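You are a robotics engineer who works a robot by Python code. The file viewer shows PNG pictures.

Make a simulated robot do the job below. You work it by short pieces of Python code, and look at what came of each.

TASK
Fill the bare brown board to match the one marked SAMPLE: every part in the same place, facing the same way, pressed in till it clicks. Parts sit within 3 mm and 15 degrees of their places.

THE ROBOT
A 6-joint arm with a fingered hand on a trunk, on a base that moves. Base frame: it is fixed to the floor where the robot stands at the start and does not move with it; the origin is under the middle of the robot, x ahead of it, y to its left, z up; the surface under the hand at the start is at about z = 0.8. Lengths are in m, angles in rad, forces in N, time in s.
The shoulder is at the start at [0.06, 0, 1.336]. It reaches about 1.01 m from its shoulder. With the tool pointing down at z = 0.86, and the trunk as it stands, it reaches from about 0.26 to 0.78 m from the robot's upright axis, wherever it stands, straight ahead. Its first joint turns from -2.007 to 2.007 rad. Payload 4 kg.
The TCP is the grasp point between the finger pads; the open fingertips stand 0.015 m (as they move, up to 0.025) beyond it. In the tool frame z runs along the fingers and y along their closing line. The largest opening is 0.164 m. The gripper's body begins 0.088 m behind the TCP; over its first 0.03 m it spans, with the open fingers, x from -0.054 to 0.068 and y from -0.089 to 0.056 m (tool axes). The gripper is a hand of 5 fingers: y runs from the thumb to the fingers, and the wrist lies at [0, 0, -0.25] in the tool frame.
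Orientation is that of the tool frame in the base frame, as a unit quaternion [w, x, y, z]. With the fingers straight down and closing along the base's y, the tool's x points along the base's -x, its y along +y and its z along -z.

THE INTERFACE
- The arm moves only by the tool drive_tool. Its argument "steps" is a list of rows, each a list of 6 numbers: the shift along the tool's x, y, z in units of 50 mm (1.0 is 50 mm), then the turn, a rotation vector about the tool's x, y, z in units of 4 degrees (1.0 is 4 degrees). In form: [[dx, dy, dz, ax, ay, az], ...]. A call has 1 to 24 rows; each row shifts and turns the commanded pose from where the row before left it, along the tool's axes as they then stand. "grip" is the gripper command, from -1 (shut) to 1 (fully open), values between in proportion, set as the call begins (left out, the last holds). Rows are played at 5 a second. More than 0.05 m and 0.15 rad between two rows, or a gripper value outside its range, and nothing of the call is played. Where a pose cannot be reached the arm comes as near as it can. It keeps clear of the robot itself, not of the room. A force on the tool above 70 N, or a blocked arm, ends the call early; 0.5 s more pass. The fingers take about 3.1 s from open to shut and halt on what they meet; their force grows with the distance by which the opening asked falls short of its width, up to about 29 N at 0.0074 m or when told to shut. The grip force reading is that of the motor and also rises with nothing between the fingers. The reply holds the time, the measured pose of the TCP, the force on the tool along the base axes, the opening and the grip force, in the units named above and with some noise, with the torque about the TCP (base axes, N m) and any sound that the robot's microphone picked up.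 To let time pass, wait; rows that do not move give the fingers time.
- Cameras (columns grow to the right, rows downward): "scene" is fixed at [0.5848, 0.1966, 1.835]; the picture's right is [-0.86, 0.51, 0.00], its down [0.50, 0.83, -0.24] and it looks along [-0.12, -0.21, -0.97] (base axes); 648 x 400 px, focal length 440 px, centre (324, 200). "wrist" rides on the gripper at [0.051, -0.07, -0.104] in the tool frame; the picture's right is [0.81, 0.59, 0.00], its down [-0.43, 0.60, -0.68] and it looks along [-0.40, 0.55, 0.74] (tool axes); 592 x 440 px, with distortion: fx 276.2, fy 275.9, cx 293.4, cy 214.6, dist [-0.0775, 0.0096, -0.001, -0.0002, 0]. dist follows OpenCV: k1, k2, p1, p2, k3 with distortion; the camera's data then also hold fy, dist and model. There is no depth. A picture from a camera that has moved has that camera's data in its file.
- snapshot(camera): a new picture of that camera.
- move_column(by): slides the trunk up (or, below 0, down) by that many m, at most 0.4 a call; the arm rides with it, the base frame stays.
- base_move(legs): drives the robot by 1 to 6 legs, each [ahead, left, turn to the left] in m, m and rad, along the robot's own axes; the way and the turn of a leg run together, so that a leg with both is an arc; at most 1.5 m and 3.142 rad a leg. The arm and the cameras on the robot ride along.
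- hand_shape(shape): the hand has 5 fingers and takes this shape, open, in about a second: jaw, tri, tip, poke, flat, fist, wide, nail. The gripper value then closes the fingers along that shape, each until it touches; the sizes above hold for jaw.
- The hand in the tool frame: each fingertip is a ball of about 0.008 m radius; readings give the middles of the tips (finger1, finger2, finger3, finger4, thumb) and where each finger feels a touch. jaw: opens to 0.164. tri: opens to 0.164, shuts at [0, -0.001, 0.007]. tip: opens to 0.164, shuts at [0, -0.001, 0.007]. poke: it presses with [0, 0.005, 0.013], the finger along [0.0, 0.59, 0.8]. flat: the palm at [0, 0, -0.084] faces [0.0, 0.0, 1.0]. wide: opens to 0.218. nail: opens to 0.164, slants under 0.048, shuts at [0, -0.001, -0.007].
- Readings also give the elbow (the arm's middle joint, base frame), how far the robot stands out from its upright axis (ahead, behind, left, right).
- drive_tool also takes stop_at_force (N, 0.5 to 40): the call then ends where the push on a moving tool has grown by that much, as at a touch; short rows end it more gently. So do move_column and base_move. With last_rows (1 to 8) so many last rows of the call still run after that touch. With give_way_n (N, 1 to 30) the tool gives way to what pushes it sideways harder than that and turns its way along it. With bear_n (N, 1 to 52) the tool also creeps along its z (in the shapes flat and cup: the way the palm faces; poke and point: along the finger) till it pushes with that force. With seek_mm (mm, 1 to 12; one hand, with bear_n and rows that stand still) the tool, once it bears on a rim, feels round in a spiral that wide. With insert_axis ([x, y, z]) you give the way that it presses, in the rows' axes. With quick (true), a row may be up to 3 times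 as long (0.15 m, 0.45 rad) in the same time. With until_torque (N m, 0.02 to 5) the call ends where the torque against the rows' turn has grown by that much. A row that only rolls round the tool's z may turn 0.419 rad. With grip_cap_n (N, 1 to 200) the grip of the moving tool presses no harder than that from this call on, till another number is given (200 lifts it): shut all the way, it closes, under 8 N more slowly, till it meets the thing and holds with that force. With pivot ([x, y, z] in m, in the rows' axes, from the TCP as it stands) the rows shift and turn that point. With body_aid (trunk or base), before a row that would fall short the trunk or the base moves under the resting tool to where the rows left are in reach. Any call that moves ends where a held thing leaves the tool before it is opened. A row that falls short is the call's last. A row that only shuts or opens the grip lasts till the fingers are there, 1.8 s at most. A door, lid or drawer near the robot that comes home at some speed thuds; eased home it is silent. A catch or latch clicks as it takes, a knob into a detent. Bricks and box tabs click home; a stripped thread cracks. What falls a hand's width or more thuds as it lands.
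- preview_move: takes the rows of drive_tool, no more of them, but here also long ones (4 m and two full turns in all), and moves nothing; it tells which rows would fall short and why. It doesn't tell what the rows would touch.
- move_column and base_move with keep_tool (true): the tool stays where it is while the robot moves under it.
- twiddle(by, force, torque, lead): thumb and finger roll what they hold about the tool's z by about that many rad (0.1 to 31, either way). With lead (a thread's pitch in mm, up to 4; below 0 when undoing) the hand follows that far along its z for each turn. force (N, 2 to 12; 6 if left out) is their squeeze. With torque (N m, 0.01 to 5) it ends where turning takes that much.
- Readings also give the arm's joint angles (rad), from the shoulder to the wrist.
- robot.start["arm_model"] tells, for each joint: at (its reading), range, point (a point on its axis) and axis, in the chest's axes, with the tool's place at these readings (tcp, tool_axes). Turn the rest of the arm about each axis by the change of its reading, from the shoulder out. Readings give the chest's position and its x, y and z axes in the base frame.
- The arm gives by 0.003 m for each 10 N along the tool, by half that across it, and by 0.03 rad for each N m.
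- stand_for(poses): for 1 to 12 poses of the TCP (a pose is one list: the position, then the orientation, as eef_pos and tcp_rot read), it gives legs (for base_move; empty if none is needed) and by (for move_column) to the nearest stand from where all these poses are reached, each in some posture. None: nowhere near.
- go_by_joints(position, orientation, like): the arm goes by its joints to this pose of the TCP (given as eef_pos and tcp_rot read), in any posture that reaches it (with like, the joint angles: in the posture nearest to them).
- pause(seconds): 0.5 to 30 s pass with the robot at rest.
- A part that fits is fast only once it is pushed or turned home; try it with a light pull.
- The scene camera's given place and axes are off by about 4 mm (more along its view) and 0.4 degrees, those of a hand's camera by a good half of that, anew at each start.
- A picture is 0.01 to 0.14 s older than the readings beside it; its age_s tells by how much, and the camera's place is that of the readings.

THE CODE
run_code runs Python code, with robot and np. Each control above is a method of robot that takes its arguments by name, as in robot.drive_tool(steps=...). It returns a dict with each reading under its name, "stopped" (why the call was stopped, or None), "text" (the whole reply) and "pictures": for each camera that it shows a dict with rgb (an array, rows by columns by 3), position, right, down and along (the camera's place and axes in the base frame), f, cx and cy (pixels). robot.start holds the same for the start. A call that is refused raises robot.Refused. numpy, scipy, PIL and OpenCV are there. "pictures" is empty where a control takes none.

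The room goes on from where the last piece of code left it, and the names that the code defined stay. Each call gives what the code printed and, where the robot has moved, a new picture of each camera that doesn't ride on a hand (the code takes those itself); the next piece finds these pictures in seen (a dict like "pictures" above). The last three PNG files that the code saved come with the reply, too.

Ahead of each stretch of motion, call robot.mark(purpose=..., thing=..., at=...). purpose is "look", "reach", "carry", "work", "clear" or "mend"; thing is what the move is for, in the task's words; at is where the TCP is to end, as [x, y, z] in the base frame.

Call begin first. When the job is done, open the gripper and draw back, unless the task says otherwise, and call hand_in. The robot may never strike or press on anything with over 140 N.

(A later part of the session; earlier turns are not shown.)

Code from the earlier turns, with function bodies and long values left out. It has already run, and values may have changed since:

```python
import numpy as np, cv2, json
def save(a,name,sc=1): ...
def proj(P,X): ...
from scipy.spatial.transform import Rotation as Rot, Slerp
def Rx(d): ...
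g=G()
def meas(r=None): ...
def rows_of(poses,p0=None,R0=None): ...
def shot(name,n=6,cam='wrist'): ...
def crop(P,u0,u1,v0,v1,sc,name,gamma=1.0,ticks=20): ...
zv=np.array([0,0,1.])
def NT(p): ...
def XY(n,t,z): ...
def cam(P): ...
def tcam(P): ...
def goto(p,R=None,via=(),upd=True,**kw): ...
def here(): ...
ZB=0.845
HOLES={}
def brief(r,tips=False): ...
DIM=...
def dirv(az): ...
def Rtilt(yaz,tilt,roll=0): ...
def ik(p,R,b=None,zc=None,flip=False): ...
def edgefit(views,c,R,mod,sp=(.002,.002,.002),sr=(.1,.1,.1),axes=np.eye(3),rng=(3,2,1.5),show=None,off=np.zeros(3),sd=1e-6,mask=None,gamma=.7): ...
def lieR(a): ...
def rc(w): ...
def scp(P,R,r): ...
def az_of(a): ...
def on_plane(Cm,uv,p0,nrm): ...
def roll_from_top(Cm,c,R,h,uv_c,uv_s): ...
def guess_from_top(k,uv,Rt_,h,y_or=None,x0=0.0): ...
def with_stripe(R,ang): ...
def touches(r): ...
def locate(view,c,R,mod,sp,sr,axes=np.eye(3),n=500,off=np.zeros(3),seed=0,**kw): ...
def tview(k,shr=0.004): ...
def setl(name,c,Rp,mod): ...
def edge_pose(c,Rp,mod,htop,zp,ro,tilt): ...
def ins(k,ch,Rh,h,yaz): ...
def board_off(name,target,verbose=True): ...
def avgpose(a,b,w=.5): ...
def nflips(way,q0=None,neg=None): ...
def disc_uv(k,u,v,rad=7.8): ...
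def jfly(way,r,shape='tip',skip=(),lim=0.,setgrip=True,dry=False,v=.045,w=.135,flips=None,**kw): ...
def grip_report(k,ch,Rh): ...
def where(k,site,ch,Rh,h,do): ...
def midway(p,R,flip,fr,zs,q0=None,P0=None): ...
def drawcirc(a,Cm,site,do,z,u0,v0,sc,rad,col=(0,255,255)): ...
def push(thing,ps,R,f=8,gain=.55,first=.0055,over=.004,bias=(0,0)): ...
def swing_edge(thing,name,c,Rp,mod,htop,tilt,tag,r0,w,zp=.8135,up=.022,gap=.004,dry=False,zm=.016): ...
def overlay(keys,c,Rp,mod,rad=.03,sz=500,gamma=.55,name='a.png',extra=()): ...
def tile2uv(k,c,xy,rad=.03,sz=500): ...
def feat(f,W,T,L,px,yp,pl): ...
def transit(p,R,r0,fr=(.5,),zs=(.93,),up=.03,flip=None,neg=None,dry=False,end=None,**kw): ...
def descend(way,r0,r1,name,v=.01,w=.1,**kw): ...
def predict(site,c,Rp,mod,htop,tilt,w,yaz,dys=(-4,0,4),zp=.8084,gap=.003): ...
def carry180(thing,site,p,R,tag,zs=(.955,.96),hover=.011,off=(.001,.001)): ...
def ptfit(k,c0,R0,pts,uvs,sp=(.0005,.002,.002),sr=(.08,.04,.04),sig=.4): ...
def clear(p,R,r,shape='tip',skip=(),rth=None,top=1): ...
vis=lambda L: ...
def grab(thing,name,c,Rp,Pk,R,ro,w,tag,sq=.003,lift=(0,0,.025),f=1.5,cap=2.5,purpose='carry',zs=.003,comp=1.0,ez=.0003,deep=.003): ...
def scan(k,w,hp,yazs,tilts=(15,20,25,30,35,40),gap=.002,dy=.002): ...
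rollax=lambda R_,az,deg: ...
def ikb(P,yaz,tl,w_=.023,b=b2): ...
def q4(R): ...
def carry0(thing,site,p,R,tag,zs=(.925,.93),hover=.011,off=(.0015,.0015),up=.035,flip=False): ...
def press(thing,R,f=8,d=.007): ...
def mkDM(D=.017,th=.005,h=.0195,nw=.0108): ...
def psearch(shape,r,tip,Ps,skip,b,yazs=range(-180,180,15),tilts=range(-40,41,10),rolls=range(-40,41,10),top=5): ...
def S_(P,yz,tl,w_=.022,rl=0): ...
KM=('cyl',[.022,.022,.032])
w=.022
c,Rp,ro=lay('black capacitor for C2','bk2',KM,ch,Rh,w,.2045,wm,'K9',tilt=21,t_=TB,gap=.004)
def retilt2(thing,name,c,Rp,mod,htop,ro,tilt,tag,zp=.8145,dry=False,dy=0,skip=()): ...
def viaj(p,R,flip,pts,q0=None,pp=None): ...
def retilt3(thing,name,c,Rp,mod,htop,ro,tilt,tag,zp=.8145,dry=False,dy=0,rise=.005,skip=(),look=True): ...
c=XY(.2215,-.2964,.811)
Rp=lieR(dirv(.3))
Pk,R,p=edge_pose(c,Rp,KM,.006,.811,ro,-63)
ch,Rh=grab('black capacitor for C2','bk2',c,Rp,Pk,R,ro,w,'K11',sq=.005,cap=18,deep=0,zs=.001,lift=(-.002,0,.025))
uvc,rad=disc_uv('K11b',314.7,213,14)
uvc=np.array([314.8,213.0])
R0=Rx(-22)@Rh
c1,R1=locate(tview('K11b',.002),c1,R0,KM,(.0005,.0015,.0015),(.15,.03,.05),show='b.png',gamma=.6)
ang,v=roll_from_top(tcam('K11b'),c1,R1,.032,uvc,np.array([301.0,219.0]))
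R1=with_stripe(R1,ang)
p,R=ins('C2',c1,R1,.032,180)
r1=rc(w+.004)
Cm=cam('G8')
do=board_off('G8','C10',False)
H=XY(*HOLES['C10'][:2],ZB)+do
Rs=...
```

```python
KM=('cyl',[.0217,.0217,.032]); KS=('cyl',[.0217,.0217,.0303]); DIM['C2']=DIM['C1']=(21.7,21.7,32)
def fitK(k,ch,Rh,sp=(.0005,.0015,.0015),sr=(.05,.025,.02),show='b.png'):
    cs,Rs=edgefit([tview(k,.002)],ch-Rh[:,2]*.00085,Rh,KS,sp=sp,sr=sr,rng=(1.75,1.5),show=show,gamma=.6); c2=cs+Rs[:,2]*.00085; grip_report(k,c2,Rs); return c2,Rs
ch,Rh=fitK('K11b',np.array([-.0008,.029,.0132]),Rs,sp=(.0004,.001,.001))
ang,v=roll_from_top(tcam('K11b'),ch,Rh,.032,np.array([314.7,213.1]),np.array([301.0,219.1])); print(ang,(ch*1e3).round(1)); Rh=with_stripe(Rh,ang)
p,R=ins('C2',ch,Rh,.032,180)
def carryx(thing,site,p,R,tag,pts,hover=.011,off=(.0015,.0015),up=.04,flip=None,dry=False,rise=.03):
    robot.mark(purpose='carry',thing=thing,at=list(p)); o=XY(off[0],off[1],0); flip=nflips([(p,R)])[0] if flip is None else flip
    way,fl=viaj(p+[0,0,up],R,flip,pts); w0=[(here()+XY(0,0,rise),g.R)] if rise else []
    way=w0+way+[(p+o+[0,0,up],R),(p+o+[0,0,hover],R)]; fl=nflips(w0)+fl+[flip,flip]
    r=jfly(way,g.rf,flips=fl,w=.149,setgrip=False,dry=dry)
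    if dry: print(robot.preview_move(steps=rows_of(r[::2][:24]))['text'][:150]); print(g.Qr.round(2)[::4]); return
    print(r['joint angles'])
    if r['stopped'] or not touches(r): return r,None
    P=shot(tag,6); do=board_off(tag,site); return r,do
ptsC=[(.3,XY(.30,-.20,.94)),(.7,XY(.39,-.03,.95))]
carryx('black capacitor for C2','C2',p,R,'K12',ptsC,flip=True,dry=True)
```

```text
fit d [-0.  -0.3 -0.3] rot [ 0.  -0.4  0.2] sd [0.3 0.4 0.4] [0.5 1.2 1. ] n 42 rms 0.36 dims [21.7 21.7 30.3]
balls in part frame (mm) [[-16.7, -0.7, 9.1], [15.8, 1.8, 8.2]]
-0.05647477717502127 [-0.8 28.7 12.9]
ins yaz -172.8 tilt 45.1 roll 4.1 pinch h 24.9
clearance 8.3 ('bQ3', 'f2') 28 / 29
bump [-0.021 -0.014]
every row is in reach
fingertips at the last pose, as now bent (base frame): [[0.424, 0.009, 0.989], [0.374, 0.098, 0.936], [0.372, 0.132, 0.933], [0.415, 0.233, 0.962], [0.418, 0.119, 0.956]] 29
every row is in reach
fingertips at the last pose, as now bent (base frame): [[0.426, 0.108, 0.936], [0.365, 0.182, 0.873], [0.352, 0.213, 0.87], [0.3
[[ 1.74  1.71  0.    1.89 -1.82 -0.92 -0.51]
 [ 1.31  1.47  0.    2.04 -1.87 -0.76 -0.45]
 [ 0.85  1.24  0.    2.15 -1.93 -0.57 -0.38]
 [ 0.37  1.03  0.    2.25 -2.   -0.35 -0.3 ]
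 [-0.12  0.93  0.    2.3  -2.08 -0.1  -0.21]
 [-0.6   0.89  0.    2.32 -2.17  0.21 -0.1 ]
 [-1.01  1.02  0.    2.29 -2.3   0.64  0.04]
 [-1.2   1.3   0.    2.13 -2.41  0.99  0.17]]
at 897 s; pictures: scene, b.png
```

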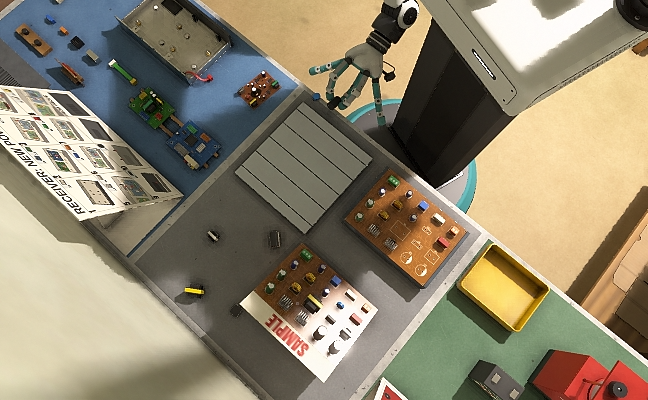

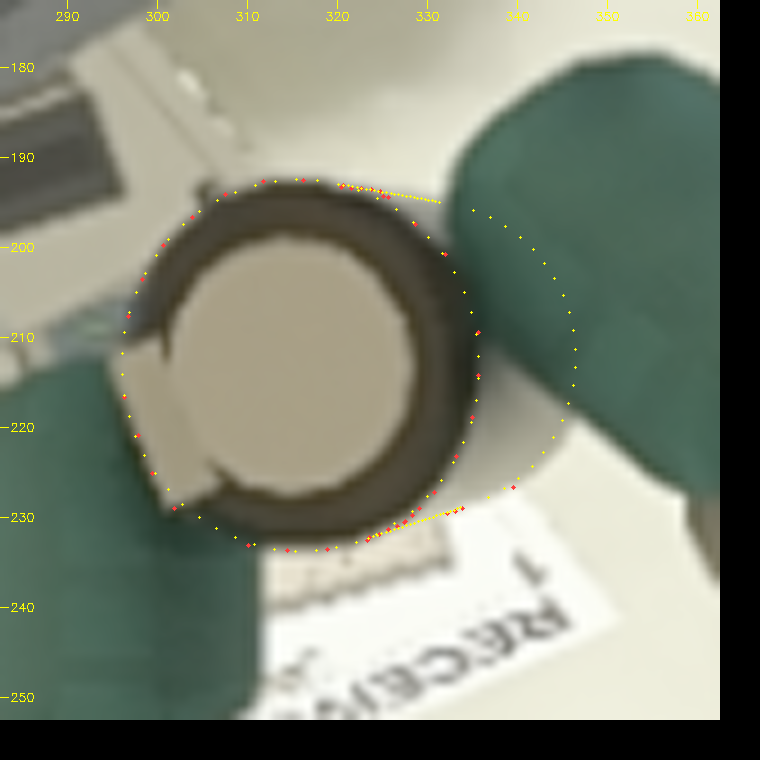

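```python
r,do=carryx('black capacitor for C2','C2',p,R,'K12',ptsC,flip=True,up=.045,hover=.012,off=(.001,.001))
def checkK(tag,site,ch,Rh,new=True):
    if new: shot(tag,6)
    do=board_off(tag,site,False); c3,R3=fitK(tag,ch,Rh,sp=(.0004,.0008,.0008),sr=(.04,.015,.01)); where(tag,site,c3,R3,.032,do); where(tag,site,ch,Rh,.032,do)
    a=crop(g.pics[tag],285,370,175,250,11,None,.6,5); drawcirc(a,cam(tag),site,do,0,285,175,11,.0123); save(a,'a.png'); return c3,R3,do
if do is not None: c3,R3,do=checkK('K12','C2',ch,Rh,False)
```

```text
clearance 8.9 ('bQ3', 'f2') 28 / 29
bump [-0.028 -0.021 -0.014]
t 904.6 ntz [0.4124 0.0808 0.8923] err [ -2.2   3.3 -10.2] deg [-1.4  0.2  0.4] F [0.7, -1.0, 1.7] w 0.0401 gf 0.1 stop 
    touch: [-, [0.0117, 0.0224, 0.0049], [-0.0115, 0.0212, 0.0065], -, -]
[-1.213, 1.311, 0.0, 2.107, -2.381, 0.965, 0.143]
board offset mm [1.68 1.54] [('D7', 1, [1.5, 1.4]), ('D7', -1, [1.5, 1.3]), ('C1', 1, [1.7, 1.8]), ('V12', 1, [2.2, 1.8]), ('V12', -1, [2.1, 1.8])]
fit d [-0.1 -0.3  0.1] rot [ 0.4 -0.2  0.1] sd [0.2 0.4 0.5] [0.7 0.8 0.6] n 35 rms 0.67 dims [21.7 21.7 30.3]
balls in part frame (mm) [[-16.6, 0.2, 10.7], [16.1, 1.1, 9.1]]
base [-2.   2.5  2.2] pins [-2.1  2.4 -1.8] lean n,t [0.4 0.9] yaw 0.5
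base [-2.4  2.2  2. ] pins [-2.4  2.2 -2. ] lean n,t [0.8 1.2] yaw 0.3
at 905 s; pictures: scene, b.png, a.png
```

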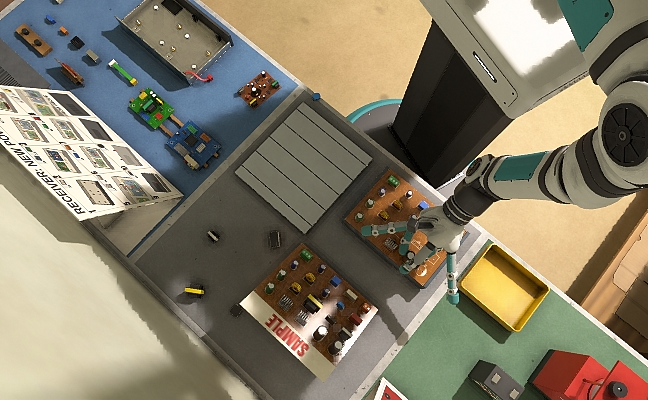

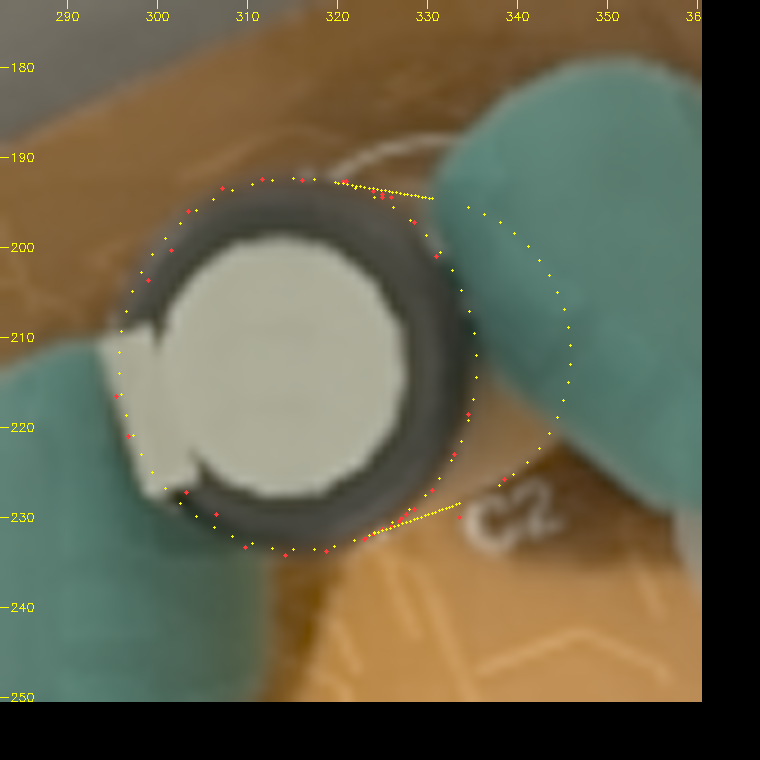

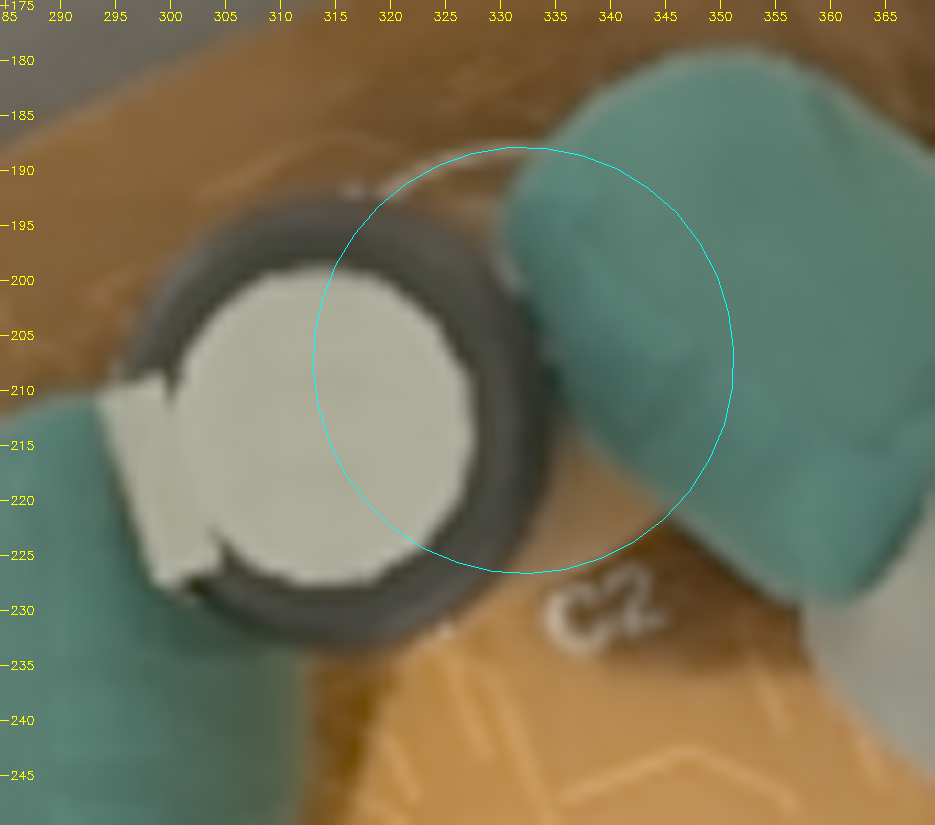

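```python
def resync():
    p_,R_=meas(); g.p=p_.copy(); g.R=R_; g.e=np.zeros(3)
resync(); robot.mark(purpose='mend',thing='black capacitor for C2',at=list(here()+XY(.002,-.002,.005)))
uvc,rad=disc_uv('K12',313.7,213.2,13.7); ang,v=roll_from_top(tcam('K12'),c3,R3,.032,uvc,np.array([299.4,217.8])); print(uvc,ang)
ch,Rh=c3,with_stripe(R3,ang); p,R=ins('C2',ch,Rh,.032,180); print(Rot.from_matrix(R@g.R.T).as_rotvec(degrees=True).round(1))
ps=p+do+XY(0,.0004,0)
r=goto(ps+[0,0,.0075],R,via=[(here()+[0,0,.004],g.R)],v=.002,w=.02)
c3,R3,do=checkK('K13','C2',ch,Rh); print(NT(do)*1e3)
```

```text
[313.6979 213.4097] -6.464075265249229
ins yaz -166.3 tilt 44.6 roll 4.4 pinch h 24.8
[1.  0.2 5.9]
t 906.9 ntz [0.4142 0.0774 0.8983] err [ 0.8 -1.6  0.6] deg [-0.   0.3 -0.2] F [0.2, 0.6, -0.6] w 0.039 gf 0.1 stop 
    touch: [-, [0.0112, 0.0228, 0.0054], [-0.0116, 0.022, 0.0083], -, -]
fit d [ 0.1 -0.5 -0.1] rot [ 0.5 -0.   0. ] sd [0.2 0.4 0.4] [0.5 0.8 0.6] n 38 rms 0.59 dims [21.7 21.7 30.3]
balls in part frame (mm) [[-16.4, -3.1, 9.9], [15.8, 3.0, 7.2]]
base [-0.4 -0.2  8.6] pins [-0.4 -0.2  4.6] lean n,t [-0.  -0.3] yaw -0.2
base [-0.8 -0.2  8.1] pins [-0.9 -0.2  4.1] lean n,t [ 0.4 -0.1] yaw -0.3
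[2.471  0.5495 0.    ]
at 907 s; pictures: scene, b.png, a.png
```

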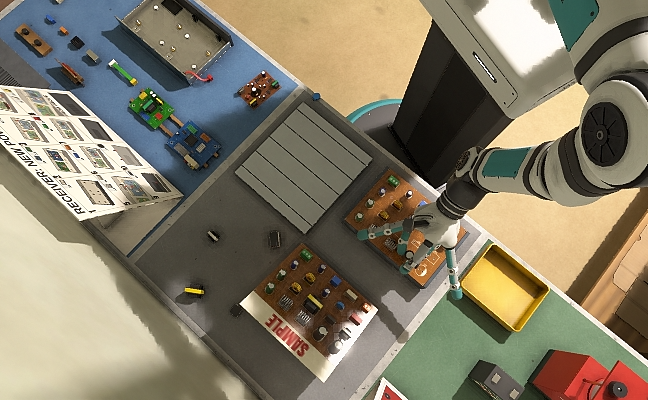

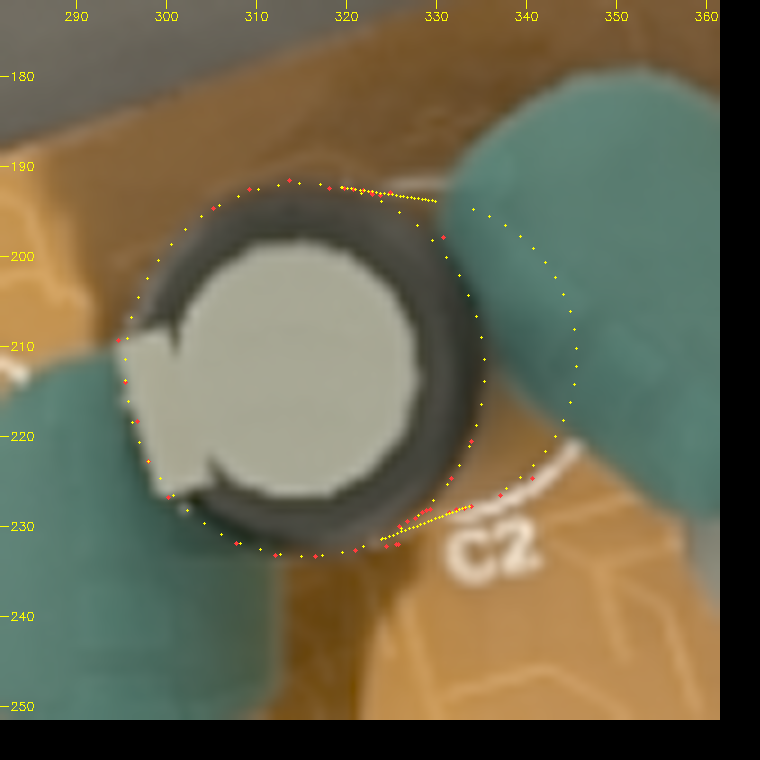

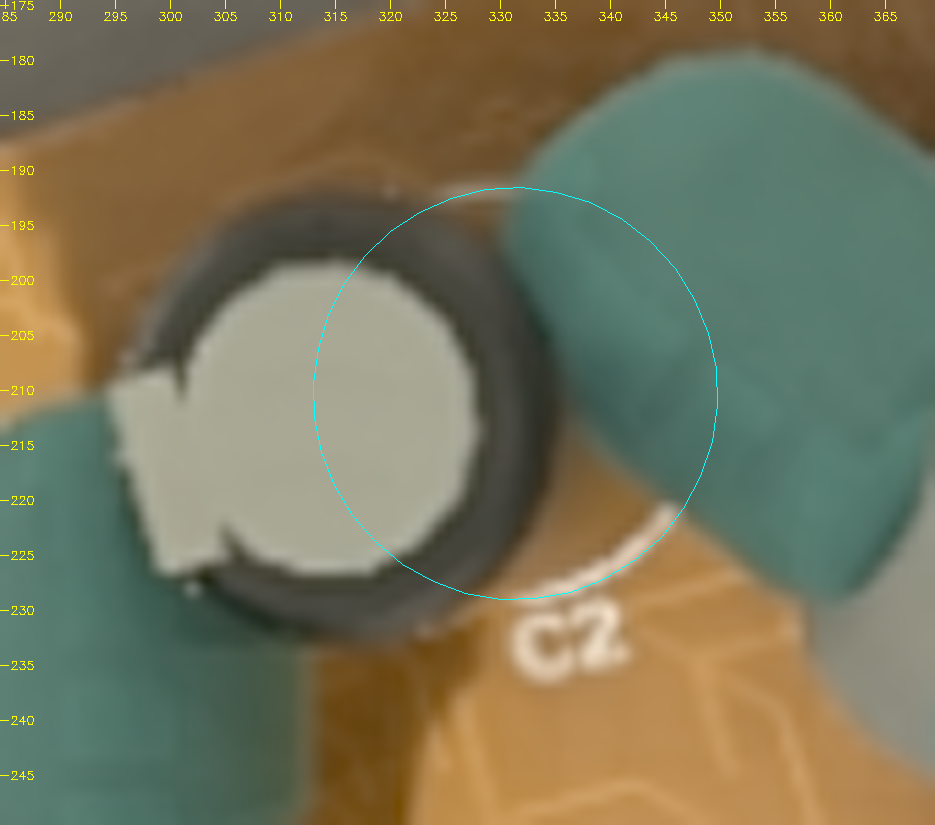

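```python
ch,Rh=avgpose((ch,Rh),(c3,R3)); ps=here()-XY(-.0005,-.0002,.0083); pm=ps-do
print(clear(pm,R,g.rf,top=2),clear(pm,R,rc(w),top=2),clear(pm-R[:,1]*.809*(r1-g.rf),R,r1,top=2))
r=push('black capacitor for C2',ps,R,2.5,over=-.001,gain=.8,first=.005)
c3,R3,do=checkK('K14','C2',ch,Rh); print(NT(do)*1e3)
```

```text
[(1.1, 'bQ3', 'f2'), (10.4, 'bQ3c', 'f2')] [(0.4, 'bQ3', 'f2'), (7.4, 'bQ3c', 'f2')] [(-2.8, 'bQ3', 'f2'), (9.4, 'bQ3c', 'f2')]
t 908.8 ntz [0.413  0.0785 0.8941] err [-1.5  0.7 -4.2] deg [ 0.   0.6 -0.3] F [0.0, -0.2, 0.5] w 0.0392 gf 0.0 stop stopped in row 7: the force on the tool changed by as much a
    touch: [-, [0.0106, 0.0219, 0.0065], [-0.0098, 0.0212, 0.0073], -, -]
vs seat (n,t,z mm) [-1.7  0.9  4.1] no snap
fit d [ 0.4 -1.1 -1.5] rot [-0.7 -0.7  0.3] sd [0.3 0.5 0.6] [0.5 1.1 0.6] n 41 rms 0.49 dims [21.7 21.7 30.3]
balls in part frame (mm) [[-16.1, -3.2, 8.5], [15.6, 3.5, 5.9]]
base [-0.8 -0.4  6. ] pins [-0.9 -0.4  2. ] lean n,t [ 1.1 -0.8] yaw 0.0
base [-0.4 -0.3  4.2] pins [-0.5 -0.3  0.2] lean n,t [ 0.3 -0.2] yaw -0.2
[0.9548 1.7337 0.    ]
at 909 s; pictures: scene, b.png, a.png
```

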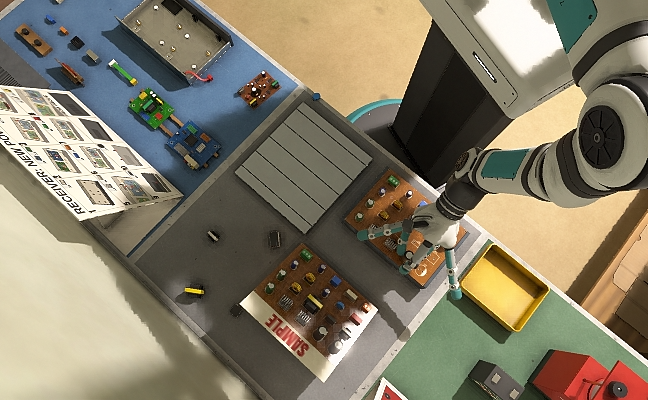

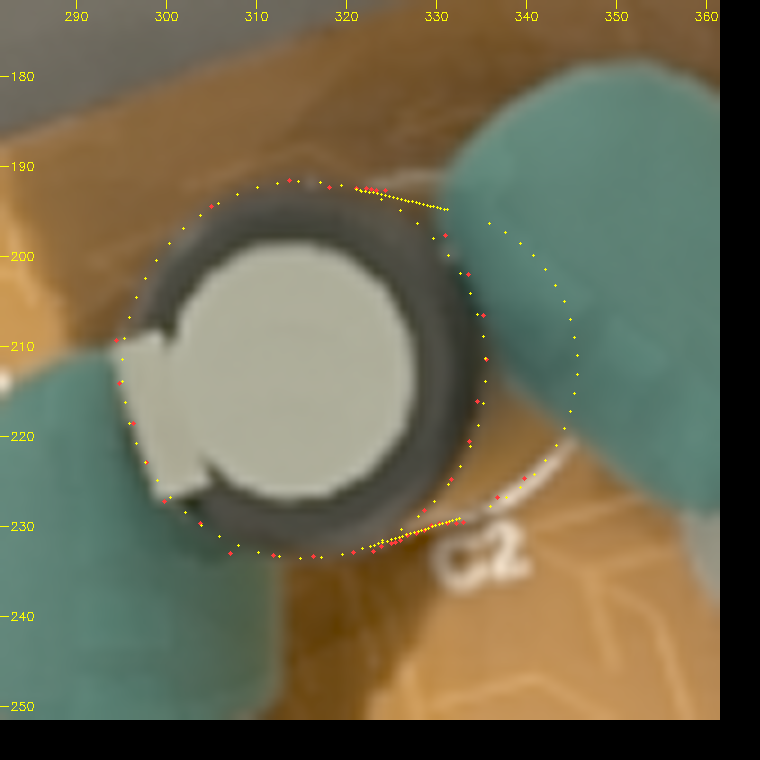

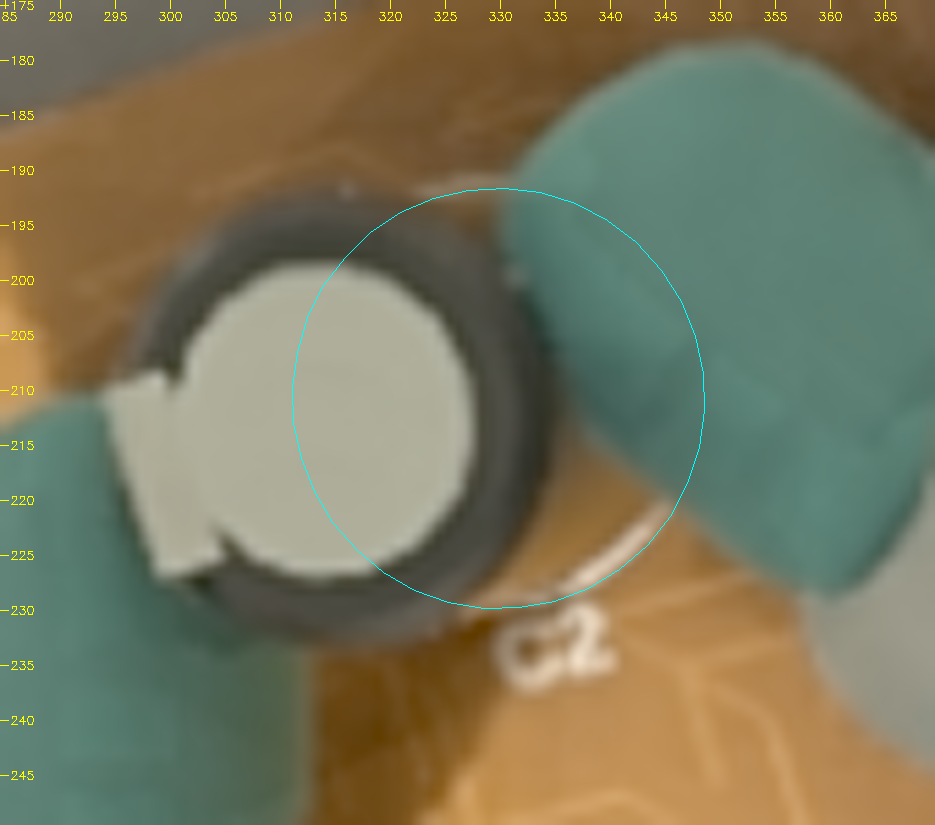

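```python
ps=here()-XY(-.0008,-.0003,.0042)
r=goto(ps-[0,0,.001],R,via=[(ps+[0,0,.0036],R)],v=.0012,stop_at_force=3,upd=False); g.R=R
print('vs seat',(NT(meas()[0]-ps)*1e3).round(1),'SNAP' if 'snap' in r['text'] else '')
c3,R3,do=checkK('K15','C2',ch,Rh); print(NT(do)*1e3)
```

```text
t 910.3 ntz [0.413  0.0789 0.894 ] err [-0.1  0.4 -0.1] deg [ 0.   0.6 -0.3] F [1.3, -0.6, 3.8] w 0.0388 gf 0.1 stop stopped in row 5: the force on the tool changed by as much a
    touch: [-, [0.011, 0.0222, 0.0061], [-0.0104, 0.0208, 0.0082], -, -]
vs seat [-0.8  0.1  4.1] 
fit d [-0.  -0.4 -0.5] rot [-0.9 -0.1  0. ] sd [0.3 0.5 0.5] [0.5 0.8 0.6] n 35 rms 0.55 dims [21.7 21.7 30.3]
balls in part frame (mm) [[-15.9, -3.0, 10.3], [15.3, 1.8, 6.3]]
base [-0.7 -0.   4.7] pins [-0.8 -0.   0.7] lean n,t [ 1.2 -0.1] yaw -0.2
base [-0.5 -0.1  4.1] pins [-0.5 -0.1  0.1] lean n,t [ 0.4 -0.2] yaw -0.2
[1.0162 1.9234 0.    ]
at 910 s; pictures: scene, b.png, a.png
```

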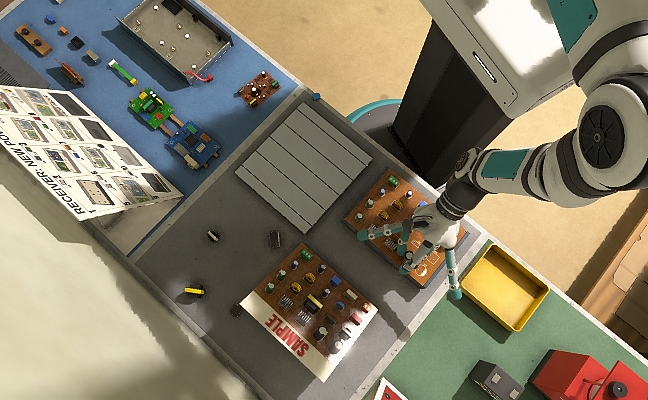

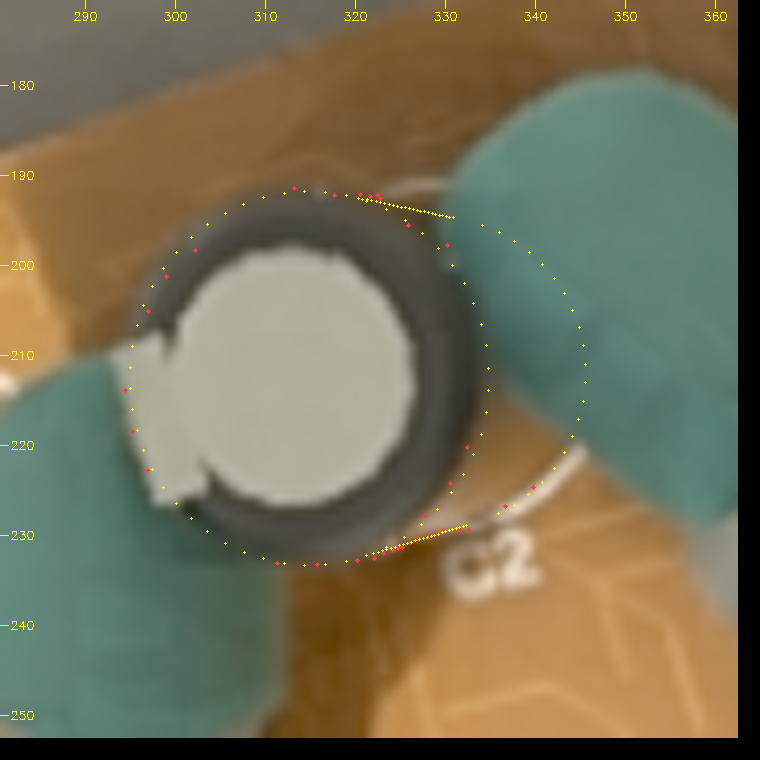

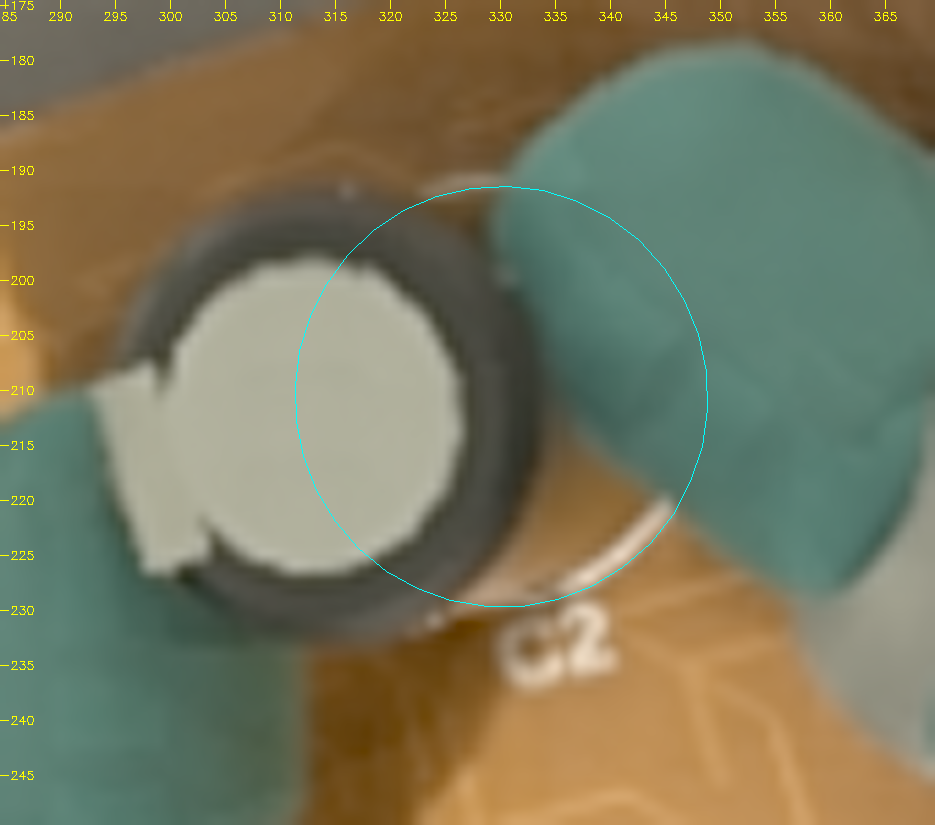

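```python
ims=[]
for k in('K11b','K12','K13','K15'):
    A=g.pics[k]['avg'][186:240,310:352].astype(np.float32); A=cv2.resize(A,None,fx=9,fy=9,interpolation=cv2.INTER_CUBIC); lo,hi=(60,230) if k=='K11b' else (30,150)
    a=(255*np.clip((A-lo)/(hi-lo),0,1)**.8).astype(np.uint8).copy(); b=a.copy(); Cm=tcam(k)
    cc,RR=np.array([-.0008,.0287,.0129]),Rs
    th=np.radians(np.arange(0,360,8)); X=ch+np.c_[.01085*np.cos(th),.01085*np.sin(th),0*th-.016]@Rh.T
    for pt in proj(Cm,X): cv2.circle(b,tuple(((pt-[310,186]+.5)*9).astype(int).tolist()),1,(255,255,0),-1)
    cv2.putText(a,k,(4,14),0,.5,(255,255,0),1); ims.append(np.vstack([a,b]))
save(np.hstack(ims),'a.png')
```

```text
at 910 s; pictures: a.png
```

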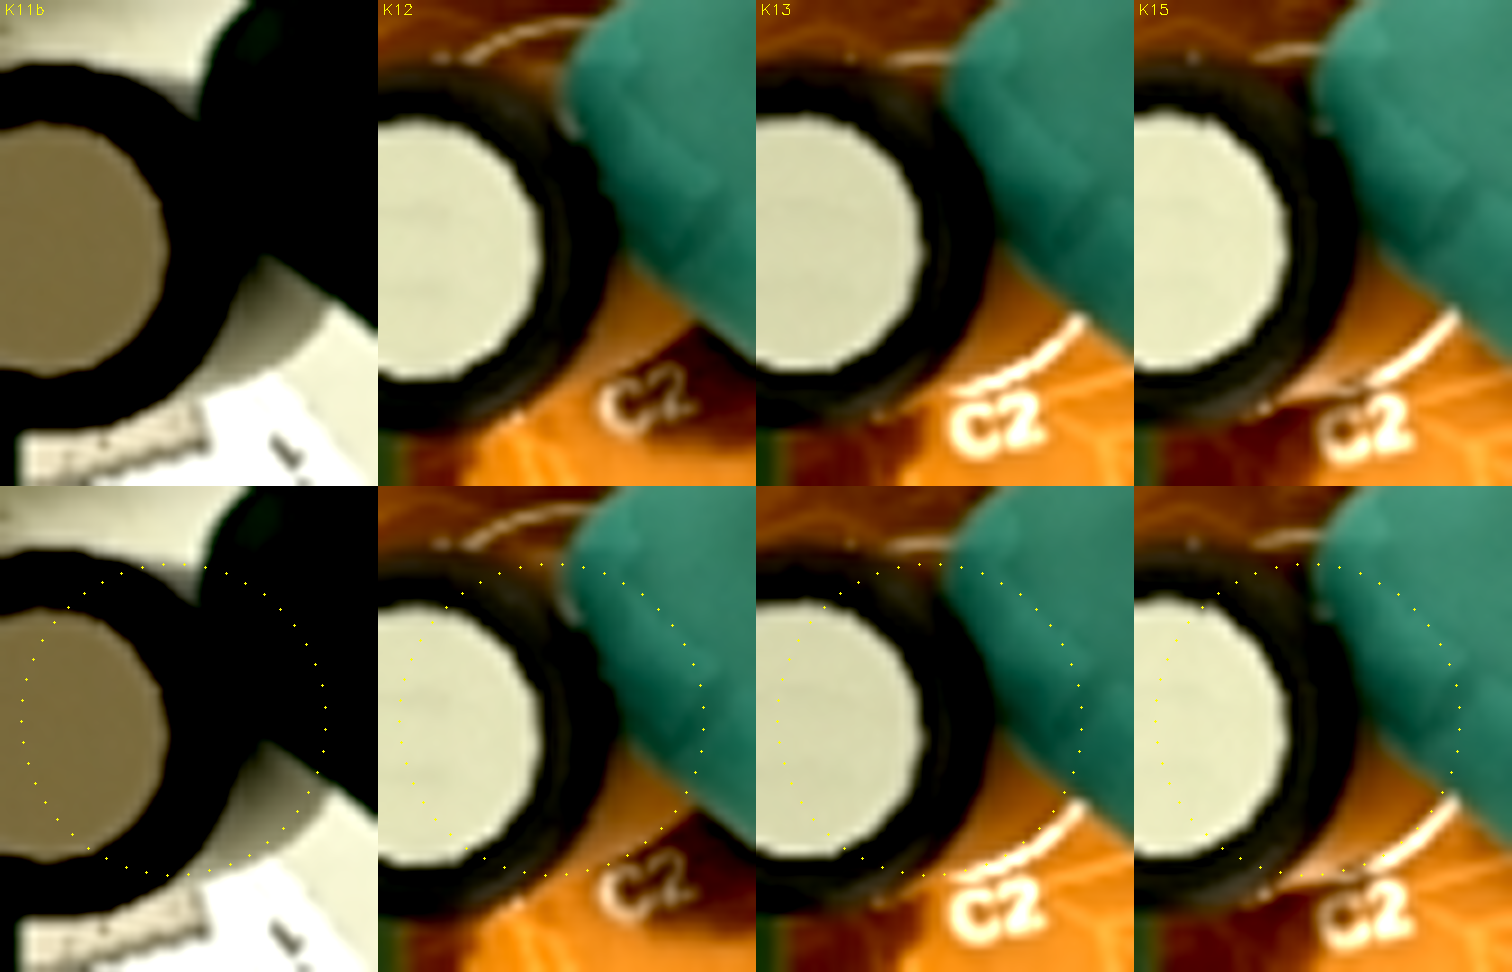

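```python
import inspect
print(NT(g.p), g.e)
print(NT(ps), ch, do)
```

```text
[0.413  0.0789 0.894 ] [0. 0. 0.]
[0.4138 0.0788 0.8899] [-0.0009  0.0282  0.0129] [0.0004 0.0021 0.    ]
at 910 s; pictures: none, as the robot has not moved
```

```python
c3,R3,do=checkK('k2z','C2',ch,Rh)
brief(g.last)
print(np.degrees(Rot.from_matrix(meas()[1].T@R).magnitude()), np.degrees(Rot.from_matrix(g.R.T@R).magnitude()))
```

```text
fit d [-0.  -0.4 -0.5] rot [-0.8 -0.1  0. ] sd [0.3 0.5 0.5] [0.5 0.8 0.6] n 35 rms 0.55 dims [21.7 21.7 30.3]
balls in part frame (mm) [[-15.9, -3.1, 10.3], [15.3, 1.8, 6.3]]
base [-0.7 -0.   4.7] pins [-0.8 -0.   0.7] lean n,t [ 1.1 -0.1] yaw -0.2
base [-0.5 -0.1  4.1] pins [-0.5 -0.1  0.1] lean n,t [ 0.4 -0.2] yaw -0.2
t 910.3 ntz [0.413  0.0789 0.894 ] err [0. 0. 0.] deg [ 0.   0.6 -0.3] F [1.3, -0.6, 3.8] w 0.0388 gf 0.1 stop stopped in row 5: the force on the tool changed by as much a
    touch: [-, [0.011, 0.0222, 0.0061], [-0.0104, 0.0208, 0.0082], -, -]
0.6587405207682266 0.0
at 910 s; pictures: b.png, a.png
```

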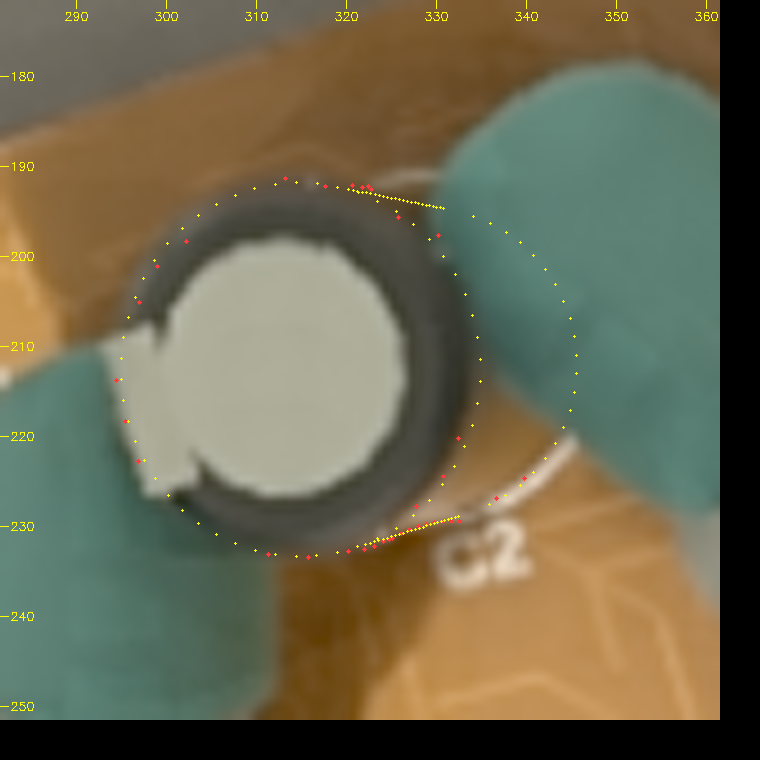

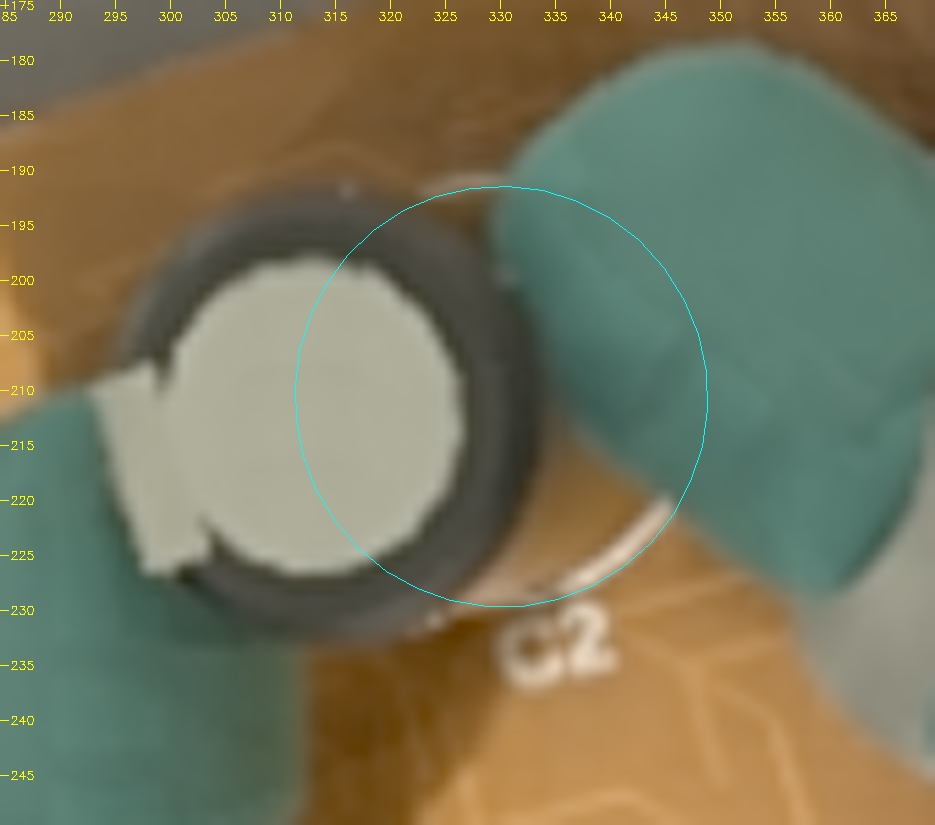

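```python
thing='black capacitor C2'
tg=here()+XY(.0010,0,.002)
robot.mark(purpose='mend',thing=thing,at=list(tg))
r=goto(tg,R,via=[(here()+XY(0,0,.0015),R)],v=.0012,hold=2)
c3,R3,do=checkK('k2y','C2',ch,Rh)
```

```text
t 912.0 ntz [0.4153 0.078  0.8947] err [ 1.5 -0.5 -1.3] deg [ 0.   0.6 -0.3] F [0.5, -0.2, 1.3] w 0.0401 gf 0.1 stop 
    mean force: [-0.15, 0.05, 2.02]
    touch: [-, [0.0114, 0.0244, 0.0061], [-0.0103, 0.0235, 0.0068], -, -]
fit d [-0.2  0.3  0.1] rot [ 1.9 -0.8  0.3] sd [0.3 0.4 0.5] [1.  1.2 0.7] n 36 rms 0.57 dims [21.7 21.7 30.3]
balls in part frame (mm) [[-16.1, -2.7, 9.5], [15.5, 2.1, 6.4]]
base [1.5 0.9 4.4] pins [1.6 0.9 0.4] lean n,t [-1.6 -1.2] yaw 0.3
base [1.2 0.4 4.8] pins [1.2 0.4 0.8] lean n,t [ 0.1 -0.2] yaw -0.2
at 912 s; pictures: scene, b.png, a.png
```

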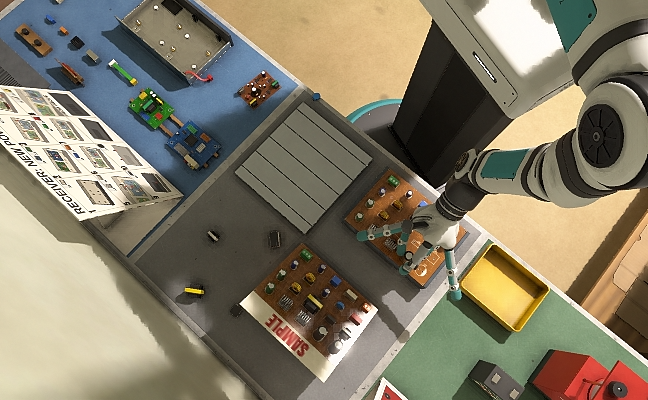

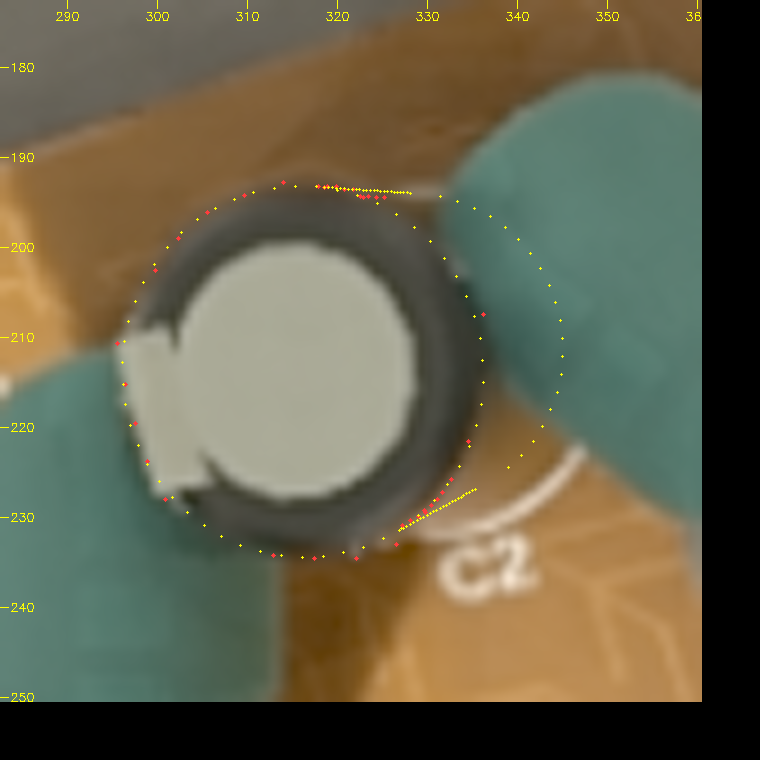

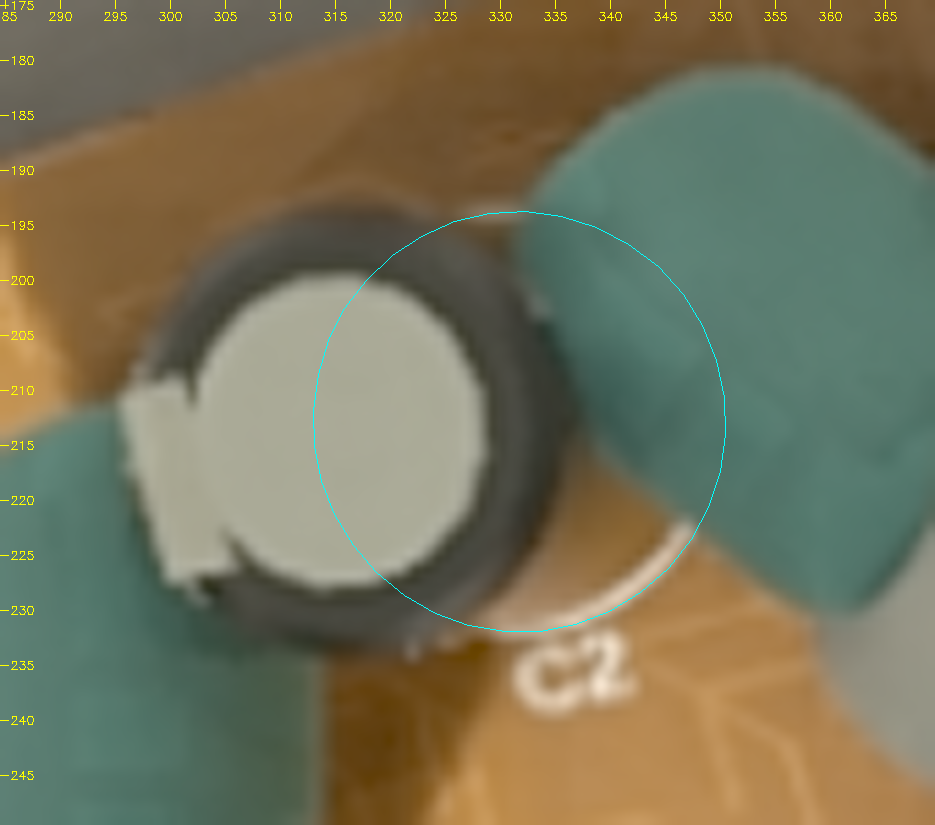

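```python
for k in list(g.pics)[-9:]:
    r_=g.pics[k].get('r')
    if r_: print(k,r_['t'],NT(np.array(r_['eef_pos'])),r_['wrist_force'],r_['width'],np.array(r_['fingertips'])[1:3].tolist(),[l for l in r_['text'].split('\n') if l.startswith('mean')])
ks=list(g.pics)[-5:]
ims=[crop(g.pics[k],300,365,180,245,7,None,.55,5) for k in ks if k.startswith('k2')]
save(np.hstack(ims[-4:]),'a.png'); print(ks)
```

```text
K10 891.5 [ 0.1887 -0.2974  0.7886] [0.2, -0.1, -0.7] 0.0617 [[0.0241, 0.0312, 0.0067], [-0.0235, 0.0315, 0.0068]] []
K11a 895.2 [ 0.1958 -0.2967  0.7957] [0.1, -0.8, 3.8] 0.0365 [[0.0166, 0.0143, 0.0048], [-0.0173, 0.0165, 0.004]] ['mean force: [0.32, -0.32, 2.44]']
K11b 896.7 [ 0.1945 -0.2975  0.8181] [-0.2, -0.6, 0.6] 0.0405 [[0.0165, 0.0232, 0.0073], [-0.0161, 0.0228, 0.0057]] []
K12 904.6 [0.4124 0.0808 0.8923] [0.7, -1.0, 1.7] 0.0401 [[0.0164, 0.0226, 0.0056], [-0.0164, 0.0214, 0.0055]] []
K13 906.9 [0.4142 0.0774 0.8983] [0.2, 0.6, -0.6] 0.039 [[0.0166, 0.0217, 0.007], [-0.0163, 0.0223, 0.0066]] []
K14 908.8 [0.413  0.0785 0.8941] [0.0, -0.2, 0.5] 0.0392 [[0.0166, 0.0217, 0.007], [-0.0159, 0.0226, 0.0056]] []
K15 910.3 [0.413  0.0789 0.894 ] [1.3, -0.6, 3.8] 0.0388 [[0.016, 0.021, 0.0064], [-0.0158, 0.0219, 0.0077]] []
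k2z 910.3 [0.413  0.0789 0.894 ] [1.3, -0.6, 3.8] 0.0388 [[0.016, 0.021, 0.0064], [-0.0158, 0.0219, 0.0077]] []
k2y 912.0 [0.4153 0.078  0.8947] [0.5, -0.2, 1.3] 0.0401 [[0.016, 0.023, 0.0073], [-0.0161, 0.023, 0.0076]] ['mean force: [-0.15, 0.05, 2.02]']
['K13', 'K14', 'K15', 'k2z', 'k2y']
at 912 s; pictures: a.png
```

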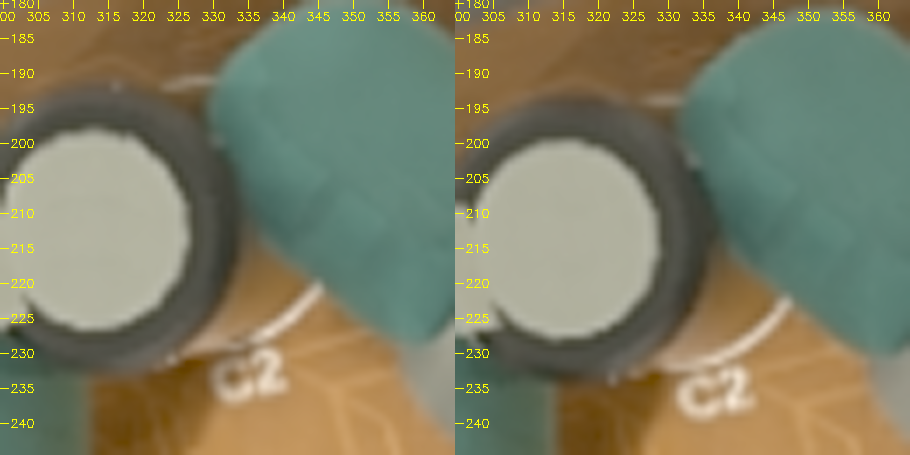

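```python
r=robot.pause(seconds=.8); g.last=r; brief(r,True)
c3,R3,do=checkK('k2x','C2',ch,Rh)
```

```text
t 912.8 ntz [0.4153 0.078  0.8946] err [ 0.   0.  -0.1] deg [ 0.   0.6 -0.3] F [0.8, 0.2, 0.7] w 0.0401 gf 0.0 stop 
    mean force: [0.01, -0.23, 0.88]
    touch: [-, [0.0111, 0.0246, 0.006], [-0.0107, 0.023, 0.007], -, -]
    tips [[0.1128, -0.0376, -0.011], [0.016, 0.023, 0.0073], [-0.0161, 0.023, 0.0076], [-0.1126, -0.0369, -0.0108], [-0.0001, -0.0271, 0.0059]] q [-1.15, 1.314, 0.0, 2.142, -2.546, 1.028, 0.147]
fit d [-0.3  0.2  0. ] rot [ 1.3 -0.7  0.3] sd [0.3 0.4 0.5] [0.9 1.1 0.6] n 37 rms 0.58 dims [21.7 21.7 30.3]
balls in part frame (mm) [[-16.2, -2.7, 9.3], [15.4, 2.2, 6.2]]
base [1.4 0.9 4.5] pins [1.5 0.9 0.5] lean n,t [-1.  -1.1] yaw 0.2
base [1.3 0.4 4.6] pins [1.3 0.4 0.6] lean n,t [ 0.1 -0.2] yaw -0.2
at 913 s; pictures: scene, b.png, a.png
```

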